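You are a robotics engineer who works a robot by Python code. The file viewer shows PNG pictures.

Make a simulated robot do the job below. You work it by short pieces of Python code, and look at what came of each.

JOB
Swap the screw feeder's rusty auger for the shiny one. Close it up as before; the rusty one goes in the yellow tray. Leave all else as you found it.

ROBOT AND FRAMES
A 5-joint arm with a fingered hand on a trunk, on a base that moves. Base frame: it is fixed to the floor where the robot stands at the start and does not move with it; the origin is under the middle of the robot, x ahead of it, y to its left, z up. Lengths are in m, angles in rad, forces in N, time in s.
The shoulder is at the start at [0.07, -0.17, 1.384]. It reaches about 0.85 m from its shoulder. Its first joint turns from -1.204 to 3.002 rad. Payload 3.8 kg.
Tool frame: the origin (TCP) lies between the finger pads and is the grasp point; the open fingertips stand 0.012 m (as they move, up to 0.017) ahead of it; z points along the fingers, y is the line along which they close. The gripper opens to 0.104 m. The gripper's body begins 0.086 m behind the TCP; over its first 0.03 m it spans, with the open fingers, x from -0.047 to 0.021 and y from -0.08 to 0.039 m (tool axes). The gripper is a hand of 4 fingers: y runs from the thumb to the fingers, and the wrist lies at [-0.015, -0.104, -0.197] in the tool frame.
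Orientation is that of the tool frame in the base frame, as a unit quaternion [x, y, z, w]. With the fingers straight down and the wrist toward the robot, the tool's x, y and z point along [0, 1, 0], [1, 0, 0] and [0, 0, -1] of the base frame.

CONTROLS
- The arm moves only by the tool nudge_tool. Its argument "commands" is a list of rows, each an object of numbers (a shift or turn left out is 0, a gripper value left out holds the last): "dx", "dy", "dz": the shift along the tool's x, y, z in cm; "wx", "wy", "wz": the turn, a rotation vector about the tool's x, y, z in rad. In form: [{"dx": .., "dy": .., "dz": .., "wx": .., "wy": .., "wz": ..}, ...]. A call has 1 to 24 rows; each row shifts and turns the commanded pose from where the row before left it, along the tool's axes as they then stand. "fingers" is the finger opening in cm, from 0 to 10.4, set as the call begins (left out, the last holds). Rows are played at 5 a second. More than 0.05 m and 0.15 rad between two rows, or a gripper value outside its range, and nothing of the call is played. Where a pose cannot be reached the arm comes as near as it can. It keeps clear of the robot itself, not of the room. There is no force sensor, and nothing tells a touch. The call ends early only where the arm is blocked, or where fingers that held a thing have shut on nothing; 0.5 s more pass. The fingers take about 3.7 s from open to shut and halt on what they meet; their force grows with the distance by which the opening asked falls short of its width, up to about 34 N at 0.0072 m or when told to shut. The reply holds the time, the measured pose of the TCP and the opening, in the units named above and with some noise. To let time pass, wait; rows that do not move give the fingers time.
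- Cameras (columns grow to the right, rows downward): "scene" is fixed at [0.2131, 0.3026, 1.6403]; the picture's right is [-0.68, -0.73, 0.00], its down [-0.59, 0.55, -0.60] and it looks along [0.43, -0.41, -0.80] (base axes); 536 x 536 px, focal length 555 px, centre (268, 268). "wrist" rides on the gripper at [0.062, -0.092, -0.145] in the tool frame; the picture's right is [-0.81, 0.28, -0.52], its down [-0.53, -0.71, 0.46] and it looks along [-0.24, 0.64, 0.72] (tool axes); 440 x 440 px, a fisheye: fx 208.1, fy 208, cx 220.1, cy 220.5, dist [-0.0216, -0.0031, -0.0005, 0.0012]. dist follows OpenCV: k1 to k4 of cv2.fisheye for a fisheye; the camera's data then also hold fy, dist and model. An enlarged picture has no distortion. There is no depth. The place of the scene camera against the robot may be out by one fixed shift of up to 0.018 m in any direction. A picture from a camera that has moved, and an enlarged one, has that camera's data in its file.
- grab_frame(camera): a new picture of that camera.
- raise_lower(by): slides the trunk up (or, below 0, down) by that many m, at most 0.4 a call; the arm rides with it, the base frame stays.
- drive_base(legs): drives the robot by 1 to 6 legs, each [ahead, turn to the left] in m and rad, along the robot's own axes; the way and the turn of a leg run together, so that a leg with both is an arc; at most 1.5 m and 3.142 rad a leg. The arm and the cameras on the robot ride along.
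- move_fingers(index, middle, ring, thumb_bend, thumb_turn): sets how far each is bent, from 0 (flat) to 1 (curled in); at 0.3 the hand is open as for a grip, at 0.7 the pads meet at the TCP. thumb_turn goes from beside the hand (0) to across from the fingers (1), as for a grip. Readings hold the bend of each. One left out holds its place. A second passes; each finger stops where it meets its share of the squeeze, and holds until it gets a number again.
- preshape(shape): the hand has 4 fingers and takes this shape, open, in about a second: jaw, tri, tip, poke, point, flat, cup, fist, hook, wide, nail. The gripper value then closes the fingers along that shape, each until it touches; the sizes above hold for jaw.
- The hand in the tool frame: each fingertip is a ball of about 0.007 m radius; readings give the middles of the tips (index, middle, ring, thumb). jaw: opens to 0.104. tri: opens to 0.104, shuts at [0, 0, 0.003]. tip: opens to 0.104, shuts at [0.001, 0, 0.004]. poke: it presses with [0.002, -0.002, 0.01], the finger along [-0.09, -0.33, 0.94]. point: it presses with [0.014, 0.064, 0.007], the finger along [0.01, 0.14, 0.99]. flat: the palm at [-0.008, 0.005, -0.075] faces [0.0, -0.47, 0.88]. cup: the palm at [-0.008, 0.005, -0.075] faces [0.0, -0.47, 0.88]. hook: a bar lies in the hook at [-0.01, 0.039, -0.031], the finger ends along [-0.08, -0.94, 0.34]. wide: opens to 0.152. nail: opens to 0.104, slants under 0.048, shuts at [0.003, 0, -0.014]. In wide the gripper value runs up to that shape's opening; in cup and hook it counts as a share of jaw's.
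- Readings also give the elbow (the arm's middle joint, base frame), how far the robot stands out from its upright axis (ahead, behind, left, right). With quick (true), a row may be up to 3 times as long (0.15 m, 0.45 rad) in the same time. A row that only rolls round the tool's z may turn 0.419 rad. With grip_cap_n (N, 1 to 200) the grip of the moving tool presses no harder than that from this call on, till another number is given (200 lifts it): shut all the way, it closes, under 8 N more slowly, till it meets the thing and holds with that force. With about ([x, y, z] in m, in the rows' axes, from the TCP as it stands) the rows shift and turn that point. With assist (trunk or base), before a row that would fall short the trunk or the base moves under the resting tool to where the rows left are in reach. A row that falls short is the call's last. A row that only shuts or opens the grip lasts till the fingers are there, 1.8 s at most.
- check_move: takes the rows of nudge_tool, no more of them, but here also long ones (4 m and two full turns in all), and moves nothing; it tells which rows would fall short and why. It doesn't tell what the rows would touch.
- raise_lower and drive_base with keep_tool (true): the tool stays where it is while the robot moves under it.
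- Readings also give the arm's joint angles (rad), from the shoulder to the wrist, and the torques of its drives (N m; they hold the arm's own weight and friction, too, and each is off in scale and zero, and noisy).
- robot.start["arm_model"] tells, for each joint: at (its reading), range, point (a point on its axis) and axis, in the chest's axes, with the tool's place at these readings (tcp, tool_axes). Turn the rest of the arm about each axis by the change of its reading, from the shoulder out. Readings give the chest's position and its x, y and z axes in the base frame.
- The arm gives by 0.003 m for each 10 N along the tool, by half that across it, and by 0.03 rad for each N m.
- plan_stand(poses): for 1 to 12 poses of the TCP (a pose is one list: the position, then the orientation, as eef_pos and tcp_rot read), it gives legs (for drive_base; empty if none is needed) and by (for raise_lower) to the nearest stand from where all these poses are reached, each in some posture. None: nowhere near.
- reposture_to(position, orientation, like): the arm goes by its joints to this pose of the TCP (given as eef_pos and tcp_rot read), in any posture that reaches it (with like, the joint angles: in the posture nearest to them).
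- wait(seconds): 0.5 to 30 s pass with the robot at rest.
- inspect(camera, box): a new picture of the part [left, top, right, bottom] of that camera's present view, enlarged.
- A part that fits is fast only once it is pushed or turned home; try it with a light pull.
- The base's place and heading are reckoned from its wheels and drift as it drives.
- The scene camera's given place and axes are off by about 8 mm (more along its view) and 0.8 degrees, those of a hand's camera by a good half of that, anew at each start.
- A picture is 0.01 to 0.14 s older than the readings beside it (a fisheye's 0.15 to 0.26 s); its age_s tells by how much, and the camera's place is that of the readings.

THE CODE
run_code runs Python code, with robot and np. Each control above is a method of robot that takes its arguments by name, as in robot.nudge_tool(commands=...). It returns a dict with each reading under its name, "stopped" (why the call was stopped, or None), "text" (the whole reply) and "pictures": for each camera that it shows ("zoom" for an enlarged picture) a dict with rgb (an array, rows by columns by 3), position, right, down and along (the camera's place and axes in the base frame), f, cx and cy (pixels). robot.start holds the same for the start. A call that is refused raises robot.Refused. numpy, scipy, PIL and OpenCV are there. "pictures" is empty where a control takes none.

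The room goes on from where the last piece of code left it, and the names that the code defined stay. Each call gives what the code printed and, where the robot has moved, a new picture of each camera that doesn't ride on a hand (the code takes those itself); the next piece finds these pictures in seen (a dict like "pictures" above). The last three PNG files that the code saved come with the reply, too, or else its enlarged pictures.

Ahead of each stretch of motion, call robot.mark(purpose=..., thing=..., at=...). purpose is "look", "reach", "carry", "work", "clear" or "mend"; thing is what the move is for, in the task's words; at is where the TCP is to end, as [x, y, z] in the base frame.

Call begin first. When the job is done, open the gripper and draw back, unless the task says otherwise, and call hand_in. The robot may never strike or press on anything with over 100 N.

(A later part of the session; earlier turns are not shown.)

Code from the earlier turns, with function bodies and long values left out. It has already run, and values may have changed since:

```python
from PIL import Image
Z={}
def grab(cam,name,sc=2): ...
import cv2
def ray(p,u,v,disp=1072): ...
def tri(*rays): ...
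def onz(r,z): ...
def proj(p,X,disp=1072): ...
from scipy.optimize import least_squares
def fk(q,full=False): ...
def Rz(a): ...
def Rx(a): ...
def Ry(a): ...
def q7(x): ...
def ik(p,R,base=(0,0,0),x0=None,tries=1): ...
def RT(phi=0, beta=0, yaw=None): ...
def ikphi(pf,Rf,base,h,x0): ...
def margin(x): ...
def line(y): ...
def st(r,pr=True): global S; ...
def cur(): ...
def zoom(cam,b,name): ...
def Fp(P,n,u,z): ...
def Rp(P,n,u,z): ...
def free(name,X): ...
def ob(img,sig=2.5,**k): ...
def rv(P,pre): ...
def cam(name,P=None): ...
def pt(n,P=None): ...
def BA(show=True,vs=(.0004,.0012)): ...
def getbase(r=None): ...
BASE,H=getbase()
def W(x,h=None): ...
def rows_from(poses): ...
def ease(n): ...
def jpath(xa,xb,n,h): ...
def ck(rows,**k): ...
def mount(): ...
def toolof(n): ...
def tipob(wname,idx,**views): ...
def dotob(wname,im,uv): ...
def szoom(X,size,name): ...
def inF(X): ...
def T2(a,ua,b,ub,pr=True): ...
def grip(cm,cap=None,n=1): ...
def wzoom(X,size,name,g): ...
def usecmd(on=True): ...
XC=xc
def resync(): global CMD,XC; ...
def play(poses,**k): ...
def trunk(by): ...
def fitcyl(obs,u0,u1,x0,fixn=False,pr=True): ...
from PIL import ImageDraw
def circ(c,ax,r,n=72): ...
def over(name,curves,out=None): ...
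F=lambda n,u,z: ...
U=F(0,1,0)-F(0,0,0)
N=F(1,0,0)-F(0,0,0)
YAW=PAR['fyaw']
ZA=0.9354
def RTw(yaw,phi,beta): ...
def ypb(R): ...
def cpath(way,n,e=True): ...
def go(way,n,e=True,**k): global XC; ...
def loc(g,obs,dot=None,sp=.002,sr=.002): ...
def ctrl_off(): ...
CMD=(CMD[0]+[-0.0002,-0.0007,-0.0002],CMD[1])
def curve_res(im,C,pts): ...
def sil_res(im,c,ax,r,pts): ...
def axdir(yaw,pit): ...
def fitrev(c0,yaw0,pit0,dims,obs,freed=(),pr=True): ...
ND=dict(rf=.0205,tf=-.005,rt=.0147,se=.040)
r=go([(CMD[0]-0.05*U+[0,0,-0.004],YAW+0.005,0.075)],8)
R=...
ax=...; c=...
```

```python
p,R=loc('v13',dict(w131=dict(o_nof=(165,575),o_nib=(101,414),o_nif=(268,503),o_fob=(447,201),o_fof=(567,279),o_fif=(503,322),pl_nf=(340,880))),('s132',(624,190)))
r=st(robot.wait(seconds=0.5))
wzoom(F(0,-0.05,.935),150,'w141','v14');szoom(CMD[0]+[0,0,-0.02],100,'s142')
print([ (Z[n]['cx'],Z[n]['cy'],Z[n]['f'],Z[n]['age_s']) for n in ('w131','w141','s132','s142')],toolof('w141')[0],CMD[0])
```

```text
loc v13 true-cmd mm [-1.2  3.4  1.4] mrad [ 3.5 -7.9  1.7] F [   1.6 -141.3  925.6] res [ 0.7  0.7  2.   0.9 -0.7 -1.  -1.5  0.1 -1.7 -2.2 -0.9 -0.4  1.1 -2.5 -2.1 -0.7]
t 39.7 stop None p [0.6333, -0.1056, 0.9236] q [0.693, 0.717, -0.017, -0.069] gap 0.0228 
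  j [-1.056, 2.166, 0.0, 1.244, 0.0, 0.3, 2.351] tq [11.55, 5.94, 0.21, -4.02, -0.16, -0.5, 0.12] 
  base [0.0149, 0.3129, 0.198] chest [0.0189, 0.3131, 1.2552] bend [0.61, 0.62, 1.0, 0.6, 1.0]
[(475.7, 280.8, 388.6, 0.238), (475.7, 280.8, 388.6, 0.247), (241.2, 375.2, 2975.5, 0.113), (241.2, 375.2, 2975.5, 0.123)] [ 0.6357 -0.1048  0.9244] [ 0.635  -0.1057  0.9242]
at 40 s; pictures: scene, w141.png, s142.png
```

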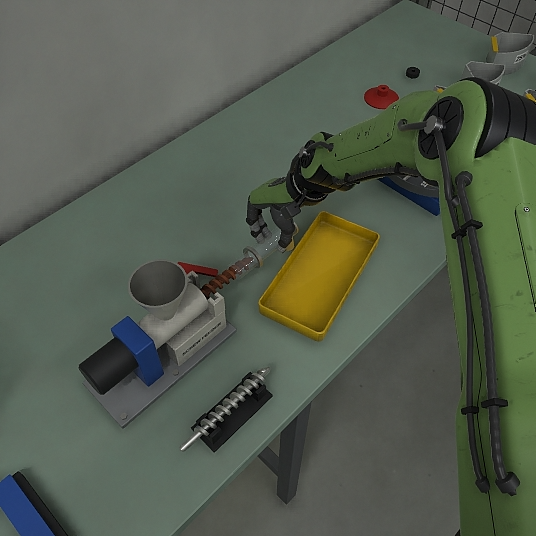

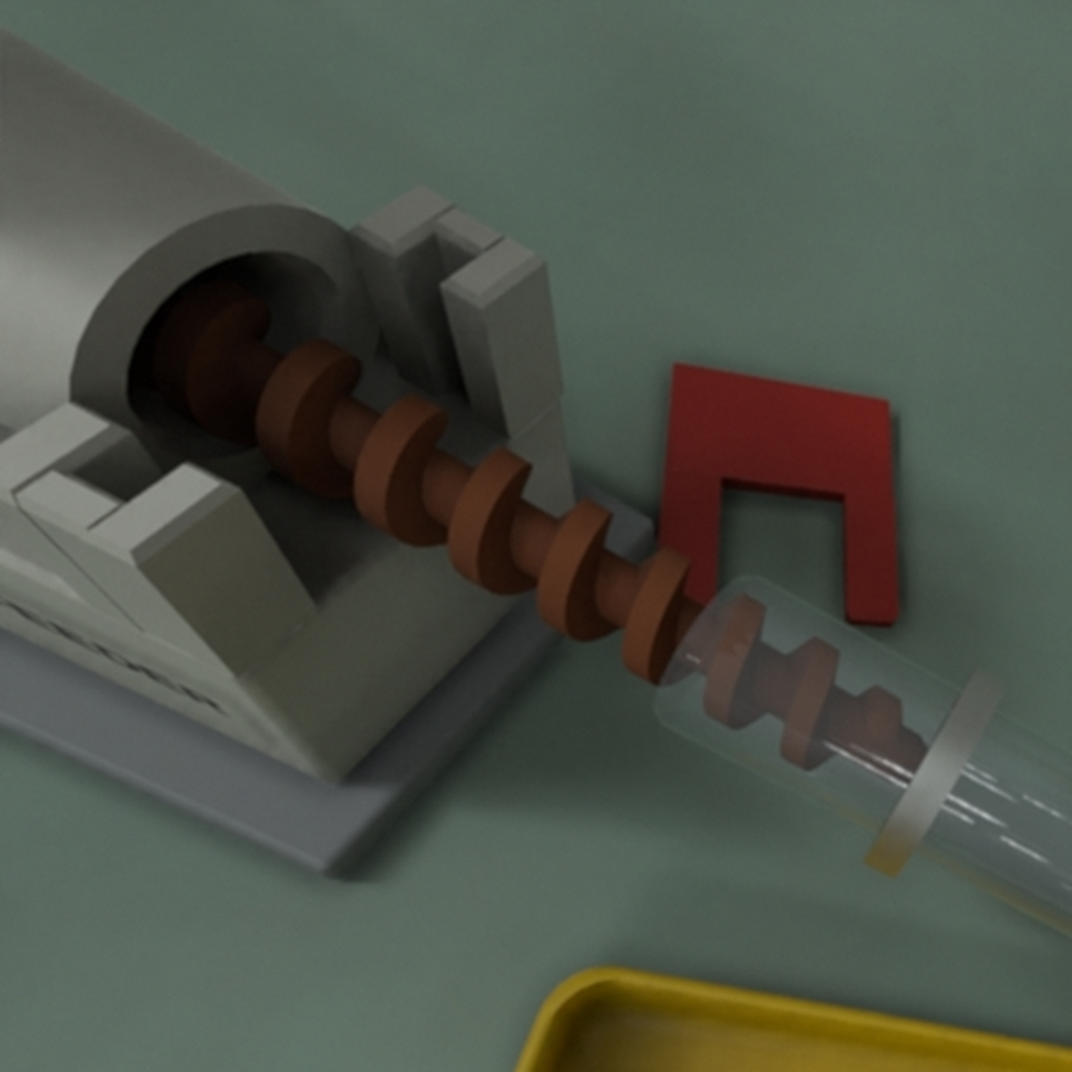

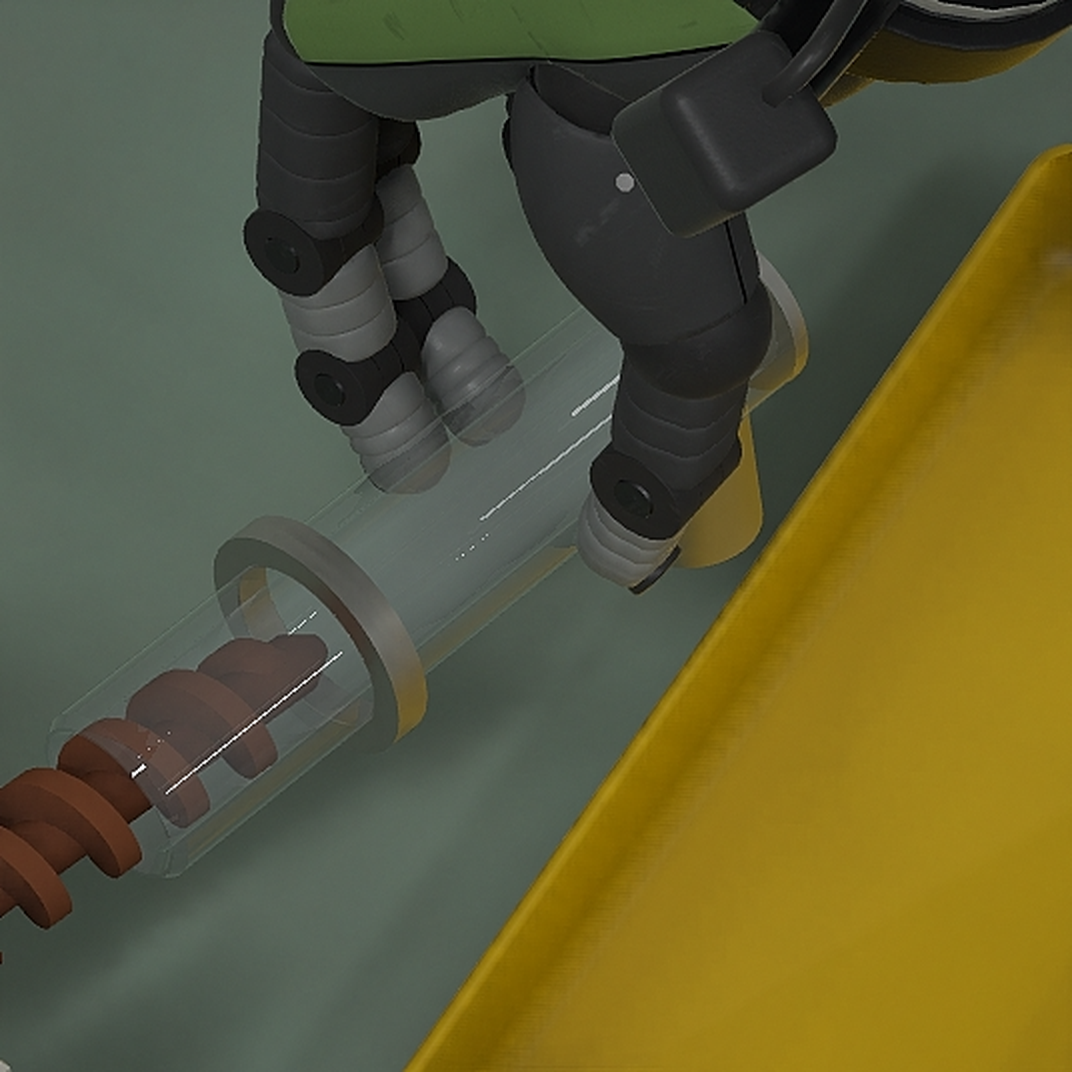

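```python
p,R=loc('v14',dict(w141=dict(o_nof=(136,562),o_nib=(70,403),o_nif=(239,489),o_fob=(423,186),o_fof=(545,262),o_fif=(480,307),pl_nf=(327,868))),('s142',(625,182)))
robot.mark(purpose='mend',thing='rusty auger',at=list(CMD[0]+0.024*U+[0,0,0.005]))
r=go([(CMD[0]+0.024*U+0.001*N+[0,0,0.005],YAW+0.005,0.035)],6)
def look(g,Xw,sw,Xs,ss,wait=True):
    if wait: st(robot.wait(seconds=0.5),False)
    wzoom(Xw,sw,f'w{g}1',f'v{g}');szoom(Xs,ss,f's{g}1');print('gap',S['finger_gap'],S['fingertips'])
look(15,F(0,-0.04,.935),150,F(0,-0.05,.94),120)
```

```text
loc v14 true-cmd mm [-0.8  0.9  0.1] mrad [ 1.5 -3.1 -0.3] F [   2.  -143.7  924.3] res [-0.1  1.3  1.6 -0.5 -0.2 -0.4 -0.5 -0.4 -0.4 -1.3  0.  -0.1 -0.3 -0.2 -0.8 -0.7]
phi [-0.099, -0.064, -0.032, -0.005, 0.014, 0.025]
t 41.4 stop None p [0.6375, -0.0803, 0.9283] q [0.693, 0.721, 0.02, -0.003] gap 0.0231 
  j [-0.948, 2.105, 0.0, 1.466, 0.0, 0.017, 2.253] tq [11.37, 7.02, 0.6, -2.83, -0.11, -0.52, 0.21] 
  base [0.0149, 0.3129, 0.198] chest [0.0189, 0.3131, 1.2552] bend [0.61, 0.62, 1.0, 0.6, 1.0]
  err mm [ 2.2  1.4 -0.9] mrad [-3.  -0.1  3.9]
gap 0.0231 [[0.0089, 0.0173, 0.004], [-0.0088, 0.0183, 0.0048], [-0.0262, -0.0044, -0.0644], [-0.0006, -0.0213, 0.0021]]
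at 42 s; pictures: scene, w151.png, s151.png
```

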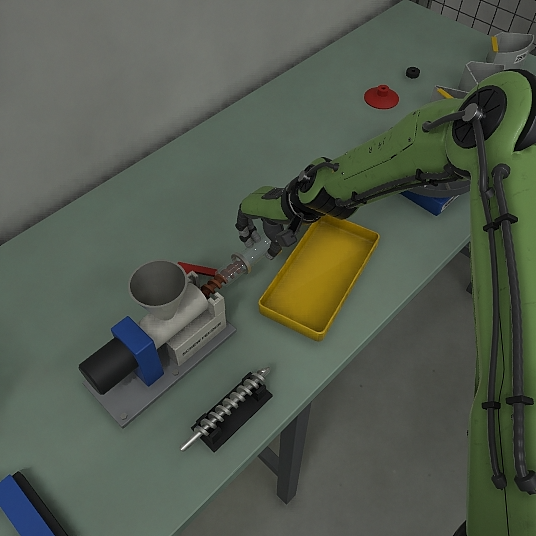

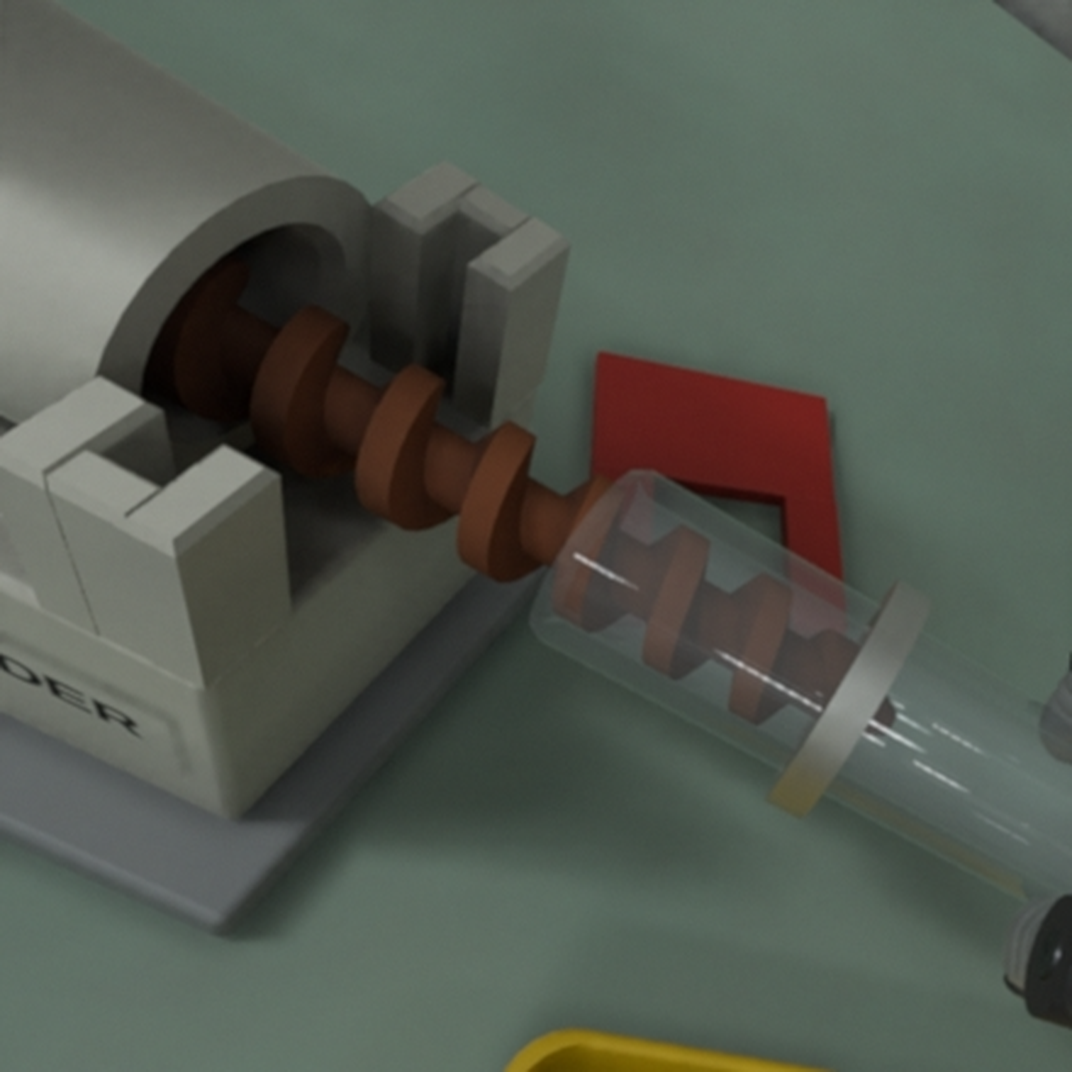

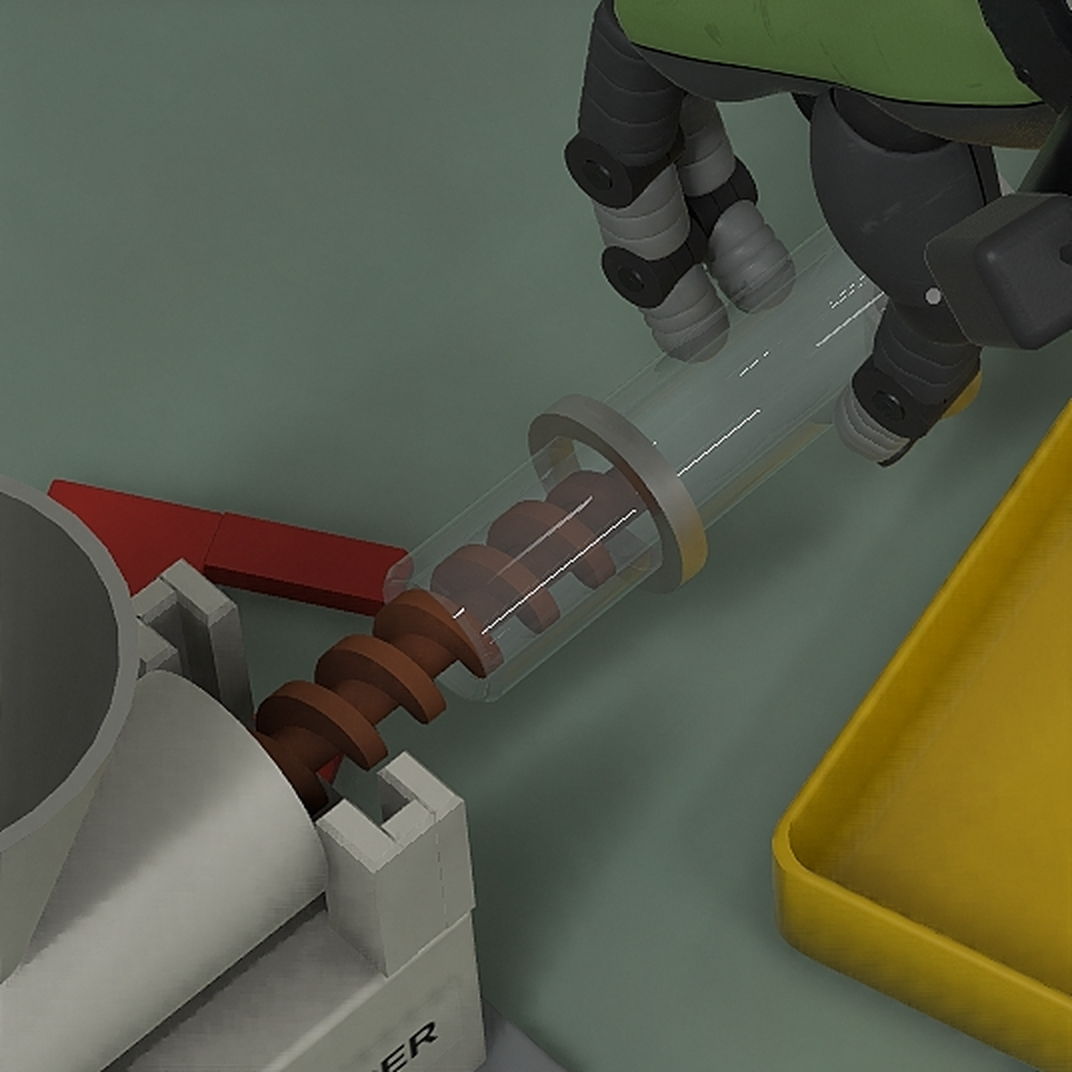

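```python
p,R=loc('v15',dict(w151=dict(o_nof=(175,553),o_nib=(100,376),o_nif=(280,476),o_fob=(446,162),o_fof=(572,245),o_fif=(509,288),pl_nf=(220,922),o_nof0=(203,686))),('s151',(934,296)))
c,ax,d=fitrev(F(0,-.07,.926),YAW,0,ND,[
 ('w151','c',0,'rf',[(901,579),(767,796),(822,703)]),('w151','c','tf','rf',[(933,597),(800,818),(864,728)]),
 ('s151','c','tf','rf',[(578,394),(678,476),(708,550)]),('s151','c',0,'rf',[(528,438),(538,416),(682,568),(670,593)]),
 ('w151','c','se','rt',[(650,469),(574,553),(538,638)]),('s151','c','se','rt',[(390,567),(484,632),(495,700)]),
 ('s151','s',0,'rt',[(420,543),(525,461),(605,398),(828,228),(520,681),(655,573),(708,531),(830,430)]),('w151','s',0,'rt',[(670,478),(885,597),(935,624),(1045,688),(560,650),(770,768),(840,806),(1010,900)])])
a=R.T@ax;q=R.T@(c-p);print('in tool: flange',q,'axis',a,'at x=0',q-a*q[0]/a[0],'mouth',inF(c+0.042*ax))
o,d_=ray(cam('w151'),890,712)
for z in (.922,.925,.928): print(inF(onz((o,d_),z)))
for dn in (0,-0.008):
 for yw in (0,-0.05):
  for du,be,dz in ((0,0.12,-0.009),(-.025,0.09,-0.009),(-.058,0.03,-0.004)):
    print(dn,yw,du,be,[(ph,round(float(ik(CMD[0]+du*U+dn*N+[0,0,dz],RT(ph,be,YAW+yw),BASE,XC)[0][5]),4)) for ph in (-0.2,-0.1,0,0.1)])
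```

```text
loc v15 true-cmd mm [0.6 1.4 0. ] mrad [-0.8 -1.2  1.8] F [   4.4 -119.3  929.2] res [ 0.1  0.9  0.8 -0.  -0.7 -1.1 -1.  -0.3 -1.  -1.4  0.5  0.3  0.4 -0.3  0.8  1.4  0.1 -0.1]
F [  2.1 -68.4 929.3] yaw-f,pitch mrad -3.0 -14.1 {} sd [ 0.3  0.2  0.5  7.7 12.5] 
 res [ 4.  3. -2.  0.  1.  0. -1. -2. -1.  2.  0. -1. -1.  0.  1. -3.  2.  3.  1.  2.  2.  2. -1.  1.  1.  2. -0.  1.  7. 10. 11.  2.  5.  5.  7.]
in tool: flange [ 0.0508 -0.0019  0.0016] axis [0.9988 0.0095 0.0485] at x=0 [ 0.     -0.0024 -0.0009] mouth [ 0.0022 -0.0264  0.9287]
[ 0.0076 -0.0798  0.922 ]
[ 0.0058 -0.0794  0.925 ]
[ 0.0039 -0.079   0.928 ]
0 0 0 0.12 [(-0.2, 1.2533), (-0.1, 1.245), (0, 1.2345), (0.1, 1.2231)]
0 0 -0.025 0.09 [(-0.2, 1.2526), (-0.1, 1.2453), (0, 1.2356), (0.1, 1.225)]
0 0 -0.058 0.03 [(-0.2, 1.2565), (-0.1, 1.2524), (0, 1.243), (0.1, 1.2325)]
0 -0.05 0 0.12 [(-0.2, 1.2608), (-0.1, 1.2524), (0, 1.2412), (0.1, 1.2287)]
0 -0.05 -0.025 0.09 [(-0.2, 1.2602), (-0.1, 1.2528), (0, 1.2425), (0.1, 1.2309)]
0 -0.05 -0.058 0.03 [(-0.2, 1.2599), (-0.1, 1.2602), (0, 1.2502), (0.1, 1.2387)]
-0.008 0 0 0.12 [(-0.2, 1.2616), (-0.1, 1.253), (0, 1.2425), (0.1, 1.2316)]
-0.008 0 -0.025 0.09 [(-0.2, 1.2612), (-0.1, 1.2535), (0, 1.2438), (0.1, 1.2337)]
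-0.008 0 -0.058 0.03 [(-0.2, 1.2656), (-0.1, 1.2606), (0, 1.2512), (0.1, 1.2411)]
-0.008 -0.05 0 0.12 [(-0.2, 1.2686), (-0.1, 1.2598), (0, 1.2486), (0.1, 1.2366)]
-0.008 -0.05 -0.025 0.09 [(-0.2, 1.2683), (-0.1, 1.2605), (0, 1.2501), (0.1, 1.2389)]
-0.008 -0.05 -0.058 0.03 [(-0.2, 1.2689), (-0.1, 1.2679), (0, 1.2578), (0.1, 1.2467)]
at 42 s; pictures: none, as the robot has not moved
```

```python
robot.mark(purpose='work',thing='clear nozzle of the screw feeder',at=list(CMD[0]-0.062*U+[0,0,-0.007]))
trunk(-0.007)
p0=CMD[0].copy()
r=go([(p0-0.004*U-0.002*N,YAW,0.08),(p0-0.030*U-0.002*N,YAW,0.09)],7)
look(16,F(0,-0.05,.935),150,F(0,-0.05,.94),120,False)
```

```text
t 42.7 stop None p [0.6356, -0.0817, 0.9232] q [0.694, 0.72, 0.019, -0.003] gap 0.0232 
  j [-0.948, 2.105, 0.0, 1.466, 0.0, 0.016, 2.251] tq [11.27, 6.59, 0.63, -3.0, -0.12, -0.56, 0.11] 
  base [0.0149, 0.3129, 0.198] chest [0.0196, 0.313, 1.2494] bend [0.61, 0.62, 1.0, 0.6, 1.0]
  H 1.249 [-0.701, 0.239] err mm [ 0.3 -0.   1. ] mrad [-4.4  1.3  1.1]
phi [0.005, -0.024, -0.038, -0.054, -0.075, -0.098, -0.117]
t 44.4 stop None p [0.6356, -0.1105, 0.9219] q [0.696, 0.714, -0.01, -0.072] gap 0.0233 
  j [-1.042, 2.15, 0.0, 1.227, 0.0, 0.328, 2.349] tq [11.23, 6.87, -0.08, -3.66, -0.14, -0.36, 0.19] 
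  base [0.0149, 0.3129, 0.198] chest [0.0195, 0.3118, 1.2482] bend [0.61, 0.62, 1.0, 0.6, 1.0]
  err mm [ 1.4  1.2 -0.3] mrad [-0.3 -1.9  0.5]
gap 0.0233 [[0.0089, 0.0173, 0.004], [-0.0089, 0.0179, 0.004], [-0.0262, -0.0044, -0.0644], [0.0012, -0.0211, 0.0035]]
at 44 s; pictures: scene, w161.png, s161.png
```

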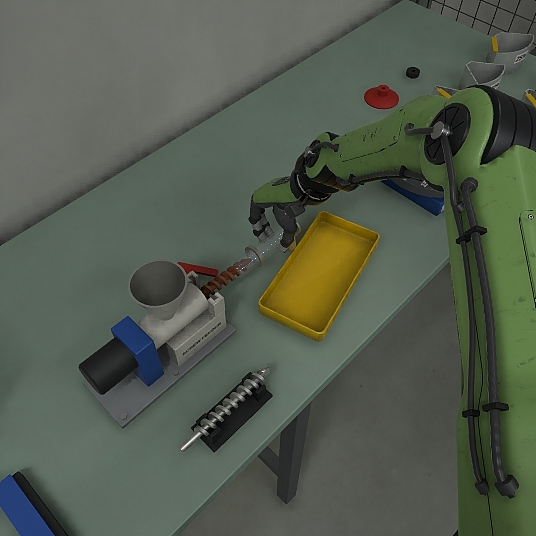

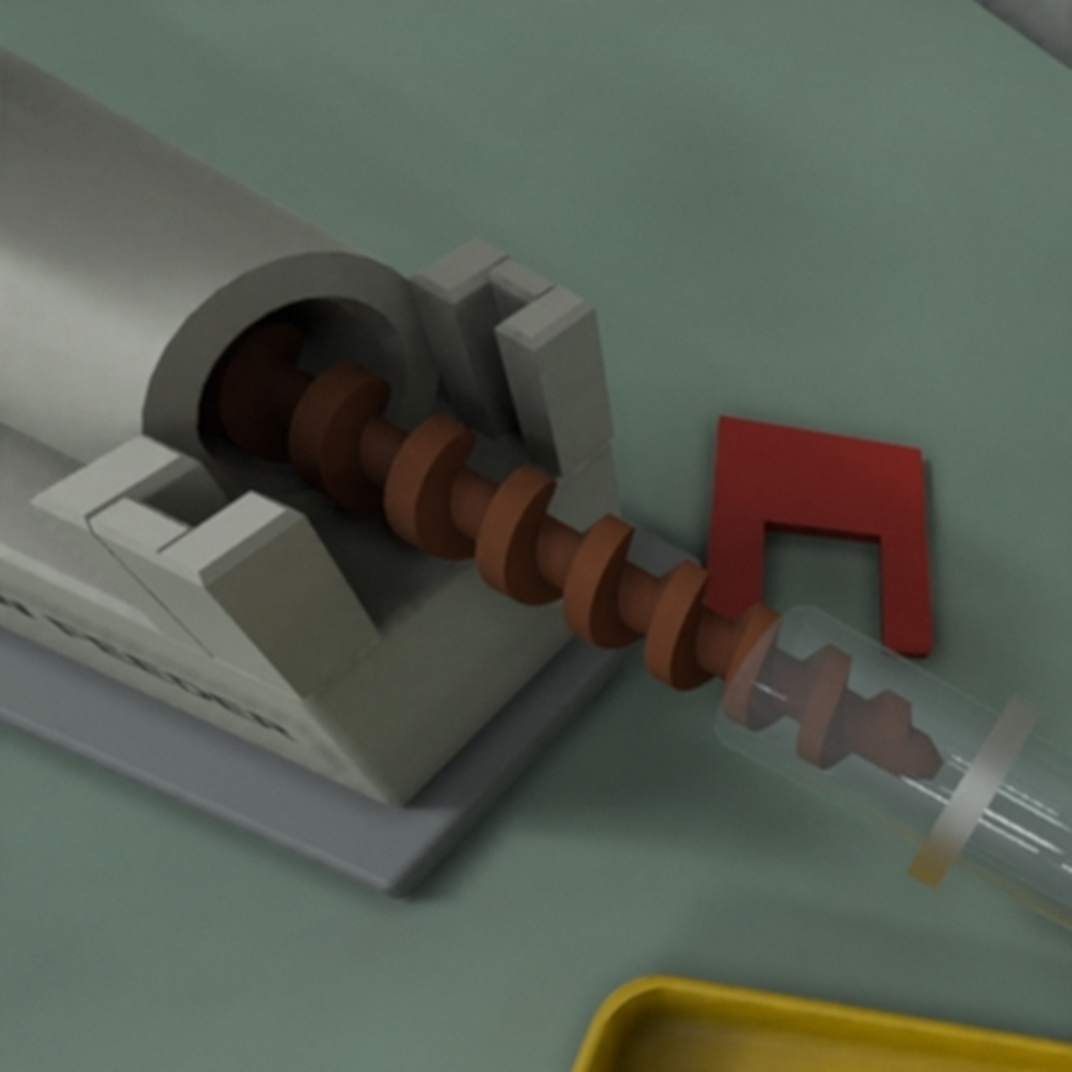

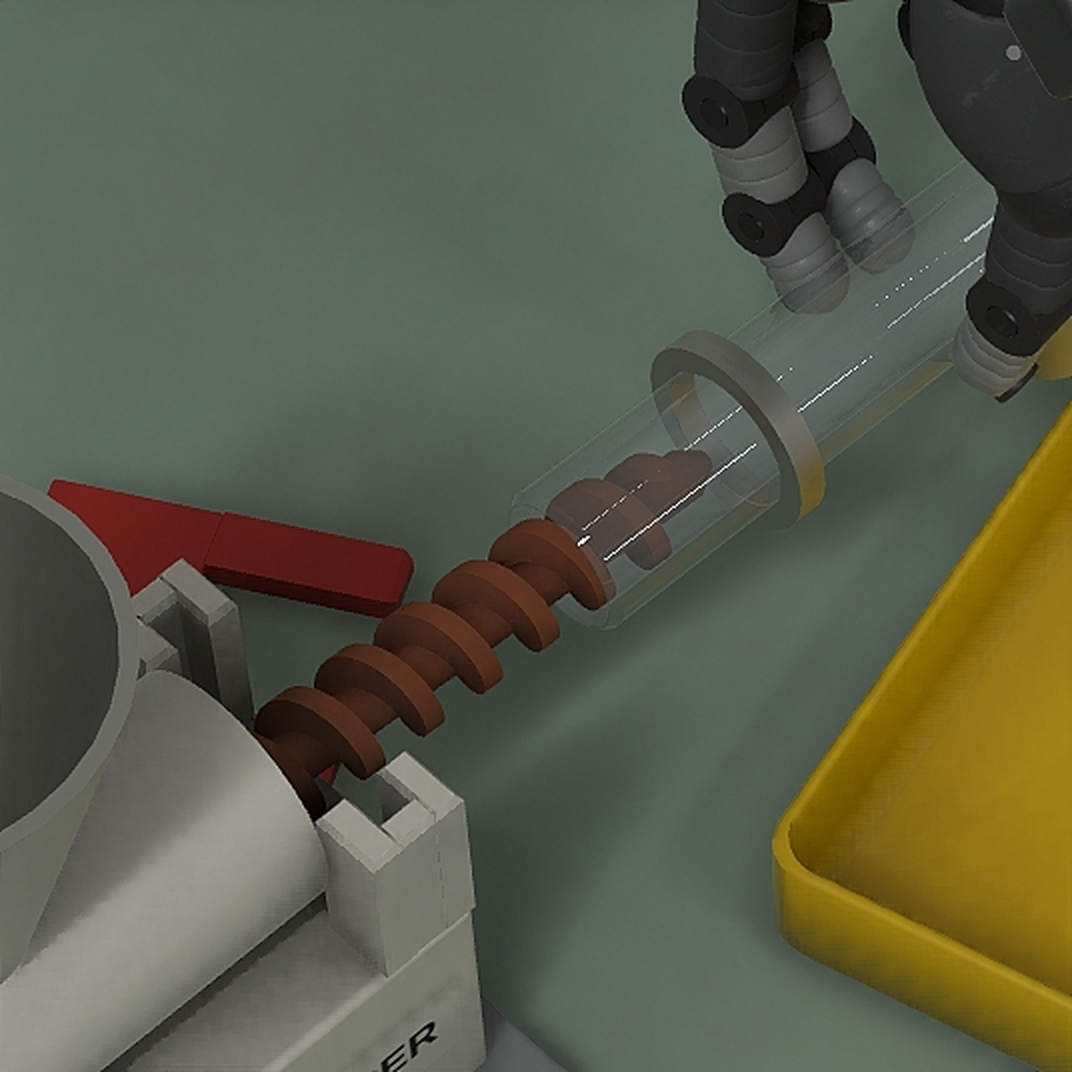

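```python
p0=CMD[0].copy()
r=go([(p0-0.018*U,YAW,0.06)],5)
look(17,F(0,-0.06,.93),130,F(0,-0.05,.94),120)
```

```text
phi [-0.115, -0.112, -0.111, -0.11, -0.11]
t 45.9 stop None p [0.6356, -0.1294, 0.922] q [0.695, 0.716, -0.019, -0.061] gap 0.0228 
  j [-1.058, 2.142, 0.0, 1.182, 0.0, 0.346, 2.321] tq [11.32, 6.7, 0.38, -4.76, -0.12, -0.44, 0.19] 
  base [0.0149, 0.3129, 0.198] chest [0.0194, 0.3117, 1.2482] bend [0.61, 0.62, 1.0, 0.6, 1.0]
  err mm [ 0.8  0.3 -0.2] mrad [1.3 2.3 2.9]
gap 0.0228 [[0.0089, 0.0173, 0.004], [-0.0074, 0.0188, 0.0039], [-0.0262, -0.0044, -0.0644], [-0.0001, -0.0211, 0.0024]]
at 46 s; pictures: scene, w171.png, s171.png
```

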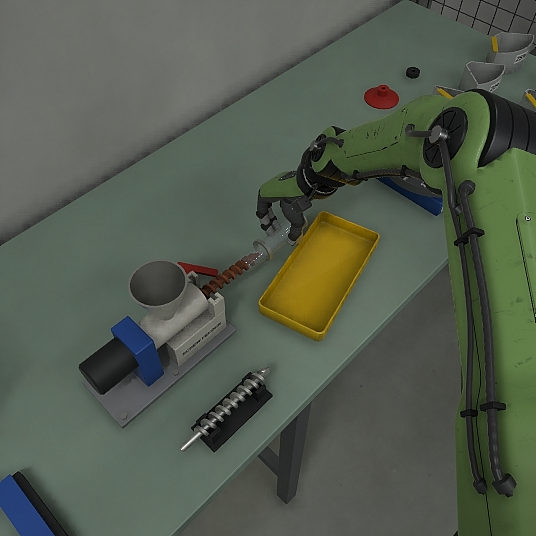

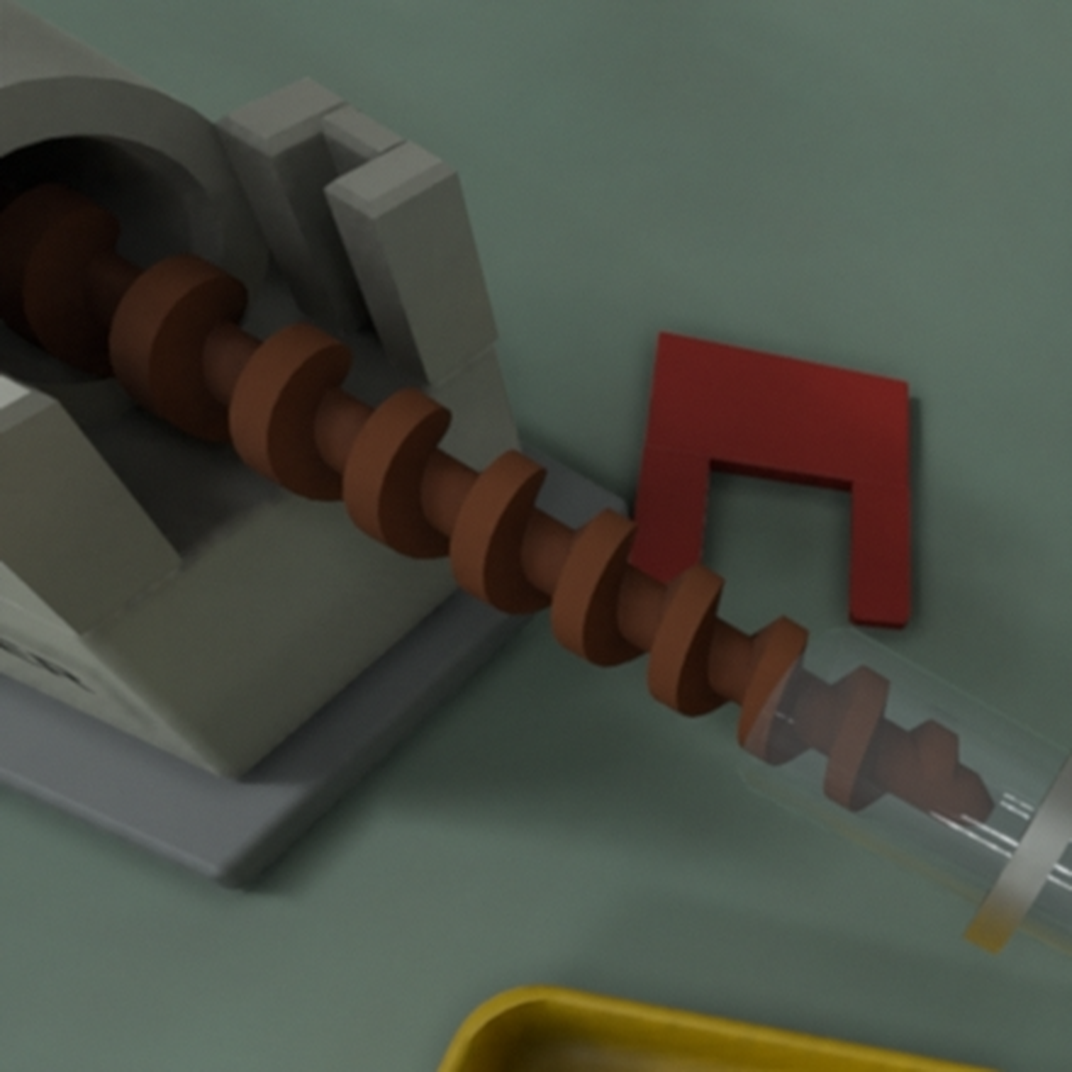

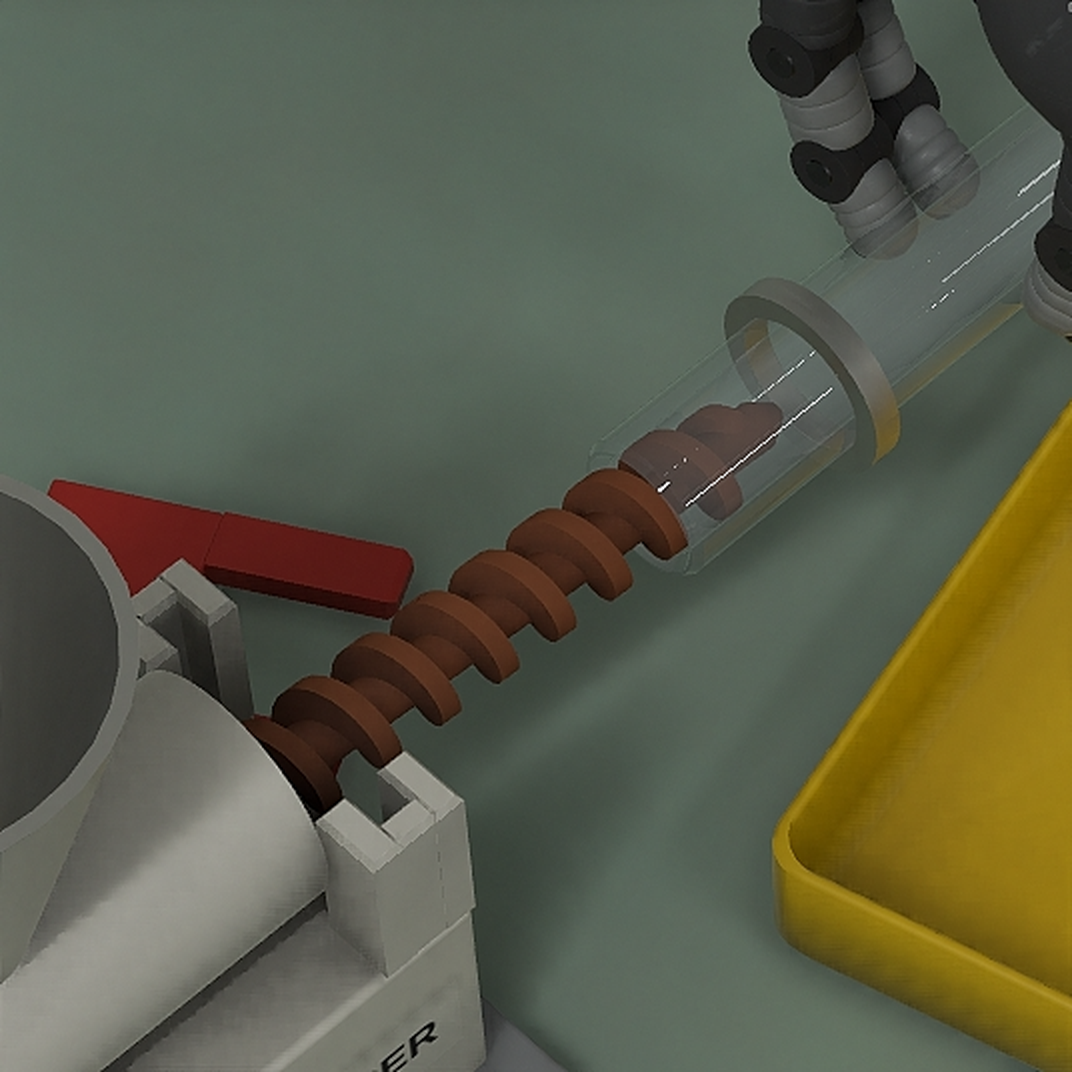

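```python
def big(name): return np.asarray(Image.fromarray(Z[name]['rgb']).resize((1072,1072),Image.BICUBIC)).astype(float)
AD=dict(p=.0132,rc=.0053,rf=.0107,t=.0034,tp=.12)
def aug_sdf(X,tip,ax,ph,D=AD,hand=1):
    e1=np.cross(ax,[0,0,1]);e1/=np.linalg.norm(e1);e2=np.cross(ax,e1)
    d=X-tip;s=d@ax;a=d@e1;b=d@e2;rho=np.hypot(a,b);th=np.arctan2(b,a)
    w=np.abs((s-ph-hand*D['p']*th/(2*np.pi)+D['p']/2)%D['p']-D['p']/2)
    dx=(w-D['t']/2-D['tp']*(D['rf']-rho))*0.97;dy=rho-D['rf']
    fl=np.where((dx>0)&(dy>0),np.hypot(dx,dy),np.maximum(dx,dy))
    return np.minimum(fl,rho-D['rc'])
def rays(im,uv):
    p=cam(im);k=p['rgb'].shape[0]/1072
    d=p['along']+np.outer((uv[:,0]*k-p['cx'])/p['f'],p['right'])+np.outer((uv[:,1]*k-p['cy'])/p['f'],p['down'])
    return p['position'],d/np.linalg.norm(d,axis=1)[:,None]
def closest(o,d,tip,ax):
    w=o-tip;b=d@ax;t=(b*(w@ax)-d@w)/(1-b*b);s=w@ax+t*b
    return t,s,np.linalg.norm(w+t[:,None]*d-s[:,None]*ax,axis=1)
def raymin(o,d,tip,ax,ph,D=AD,hand=1):
    t,s,_=closest(o,d,tip,ax);T=t[:,None]+np.linspace(-.014,.014,100)
    return aug_sdf(o+T[...,None]*d[:,None],tip,ax,ph,D,hand).min(1)
def rust_edges(im,tip,ax,smin,smax):
    A=cv2.GaussianBlur(big(im),(0,0),1.2);k=(A[...,0]-A[...,1])/(A[...,0]+A[...,1]+8)
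    m=(A[...,0]-A[...,1]>5).astype(np.uint8)
    red=((k>0.15)&(A[...,1]-A[...,2]<3)&(A[...,0]>55)).astype(np.uint8)
    red=cv2.dilate(cv2.morphologyEx(red,cv2.MORPH_OPEN,np.ones((9,9))),np.ones((15,15)))
    b=(m>0)&(cv2.erode(m,np.ones((3,3)))==0)&(red==0)
    v,u=np.nonzero(b);uv=np.c_[u+.5,v+.5];o,d=rays(im,uv);t,s,r=closest(o,d,tip,ax)
    uv=uv[(s>smin)&(s<smax)&(r<.014)]
    return uv[np.random.RandomState(0).permutation(len(uv))[:350]]
def fitaug(E,tip,pit,tips,yaw=None,freed=(),hand=1):
    Rr={im:rays(im,uv) for im,uv in E.items()}
    def f(x):
        D=dict(AD);D.update(zip(freed,x[6:]));ax=axdir(x[3],x[4])
        return np.concatenate([raymin(o,d,x[:3],ax,x[5],D,hand)*1e3 for o,d in Rr.values()]+[(proj(cam(im),x[:3])[0]-uv)/5 for im,uv in tips.items()])
    y=YAW if yaw is None else yaw
    x0=min([np.r_[tip,y,pit,ph,[AD[k] for k in freed]] for ph in np.arange(0,.0132,.001)],key=lambda x:np.minimum(np.abs(f(x)),2).sum())
    s=least_squares(f,x0,x_scale=.001,loss='soft_l1',f_scale=.4,jac=lambda x:np.array([(f(x+h*e)-f(x-h*e))/(2*h) for e,h in zip(np.eye(len(x)),[1e-4]*3+[1e-3]*2+[1e-4]+[2e-5]*len(freed))]).T,max_nfev=25)
    s=least_squares(f,s.x,x_scale=.001,loss='cauchy',f_scale=.25,jac=lambda x:np.array([(f(x+h*e)-f(x-h*e))/(2*h) for e,h in zip(np.eye(len(x)),[1e-4]*3+[1e-3]*2+[1e-4]+[2e-5]*len(freed))]).T,max_nfev=25)
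    ax=axdir(*s.x[3:5]);t=s.x[:3];tf=inF(t)
    print('tip',(tf*1e3).round(1),'yaw,pitch',round((s.x[3]-YAW)*1e3),round(s.x[4]*1e3),'lip',(inF(t+ax*(.022-tf[1]))*1e3).round(1),'tail',(inF(t+ax*.173)*1e3).round(1),'medres',np.median(np.abs(s.fun)).round(2),s.x[6:],'tipres',(s.fun[-2*len(tips):]*5).round())
    return t,ax,s.x
usecmd()
CASES={'home':(dict(s72=(804,418),w71=(1039,350)),F(0,-.051,.933),.02),
'v10':(dict(s101=(795,385),w101=(1020,817)),F(-.003,-.088,.935),-.03),
'v11':(dict(s111=(786,398),w111=(1008,812)),F(0,-.09,.929),.02),
'v15':(dict(w151=(890,712)),F(0.003,-.079,.927),.04),
'v17':(dict(s171=(775,412),w171=(985,806)),F(0.001,-.11,.919),.09)}
loc('v17',dict(w171=dict(o_fob=(306,75),o_fof=(459,174),o_fif=(373,217),o_nif=(55,400),pl_nf=(227,877))))
for k,(tips,t0,p0) in CASES.items():
    ims=list(tips) if k!='v15' else ['w151','s151']
    ax=axdir(YAW,p0);E={im:rust_edges(im,t0,ax,.022,-inF(t0)[1]+0.005) for im in ims}
    print(k,end=' ');fitaug(E,t0,p0,tips,freed=('p','rf','rc','t') if k=='v17' else ())
```

```text
loc v17 true-cmd mm [ 0.4  1.8 -0.6] mrad [ 1.3  1.8 -1.4] F [   2.2 -166.9  921.6] res [ 1.8  1.7 -1.1 -2.1  0.3 -0.1  0.4  0.2 -1.9 -0. ]
home tip [  1.3 -50.3 936.9] yaw,pitch 21 -61 lip [ -0.2  21.8 932.4] tail [ -2.4 122.4 926.3] medres 1.26 [] tipres [-10. -20.   0.  -6.]
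v10 tip [ -6.2 -83.3 945.4] yaw,pitch -76 -167 lip [  1.6  20.2 927.9] tail [  6.7  86.8 916.7] medres 1.56 [] tipres [-14.  -9.  -0. -31.]
v11 tip [ -4.8 -84.8 941.1] yaw,pitch -84 -141 lip [  4.1  20.6 926.1] tail [  9.6  85.9 916.9] medres 1.49 [] tipres [ -4. -16.   0. -21.]
v15 tip [  1.3 -69.5 933.1] yaw,pitch 11 -37 lip [  0.3  21.9 929.7] tail [ -0.6 103.4 926.7] medres 0.59 [] tipres [-48. -32.]
v17 tip [   0.2 -109.2  920.6] yaw,pitch 0 80 lip [  0.2  21.6 931.1] tail [  0.2  63.3 934.4] medres 0.14 [0.0139 0.0105 0.0047 0.0044] tipres [-1.  1.  1.  4.]
at 46 s; pictures: none, as the robot has not moved
```

```python
AD.update(p=.0139,rf=.0105,rc=.0047,t=.0044)
for k,(tips,t0,p0) in CASES.items():
    ims=list(tips) if k!='v15' else ['w151','s151']
    ax=axdir(YAW,p0);E={im:rust_edges(im,t0,ax,.022,-inF(t0)[1]+0.005) for im in ims}
    print(k,end=' ');fitaug(E,t0,p0,tips,freed=('p','rf','rc','t','tp') if k=='v17' else ())
    if k=='home': EH=E
im=Image.fromarray(big('s72').astype(np.uint8));d=ImageDraw.Draw(im)
for u,v in EH['s72']: d.point((u,v),fill='#ff0')
im.save('dbg.png')
wzoom(F(0,0.025,.934),60,'w172','v17')
Image.fromarray(np.clip((big('w172')/255)**0.55*330,0,255).astype(np.uint8)).save('w172b.png')
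```

```text
home tip [  1.1 -50.3 937.1] yaw,pitch 26 -56 lip [ -0.8  21.9 933.1] tail [ -3.3 122.4 927.5] medres 1.15 [] tipres [ -8. -20.   0.  -4.]
v10 tip [ -3.6 -88.1 937.9] yaw,pitch -50 -99 lip [  2.   21.3 927.1] tail [  5.1  83.8 920.8] medres 1.51 [] tipres [-2. -7.  0. -7.]
v11 tip [ -0.6 -89.5 931.9] yaw,pitch -23 -25 lip [  2.   21.9 929.1] tail [  3.4  83.4 927.6] medres 1.32 [] tipres [  0. -11.  -0.  -7.]
v15 tip [  2.5 -79.5 928.2] yaw,pitch 18 23 lip [  0.7  22.  930.5] tail [ -0.6  93.5 932.1] medres 0.31 [] tipres [-0.  7.]
v17 tip [   0.1 -108.8  921.7] yaw,pitch 5 86 lip [ -0.6  21.5 933. ] tail [ -0.8  63.6 936.7] medres 0.07 [    0.014      0.0107 -5103.7847     0.0129   -41.2722] tipres [-2. -1. -0.  1.]
at 46 s; pictures: dbg.png, w172.png, w172b.png
```

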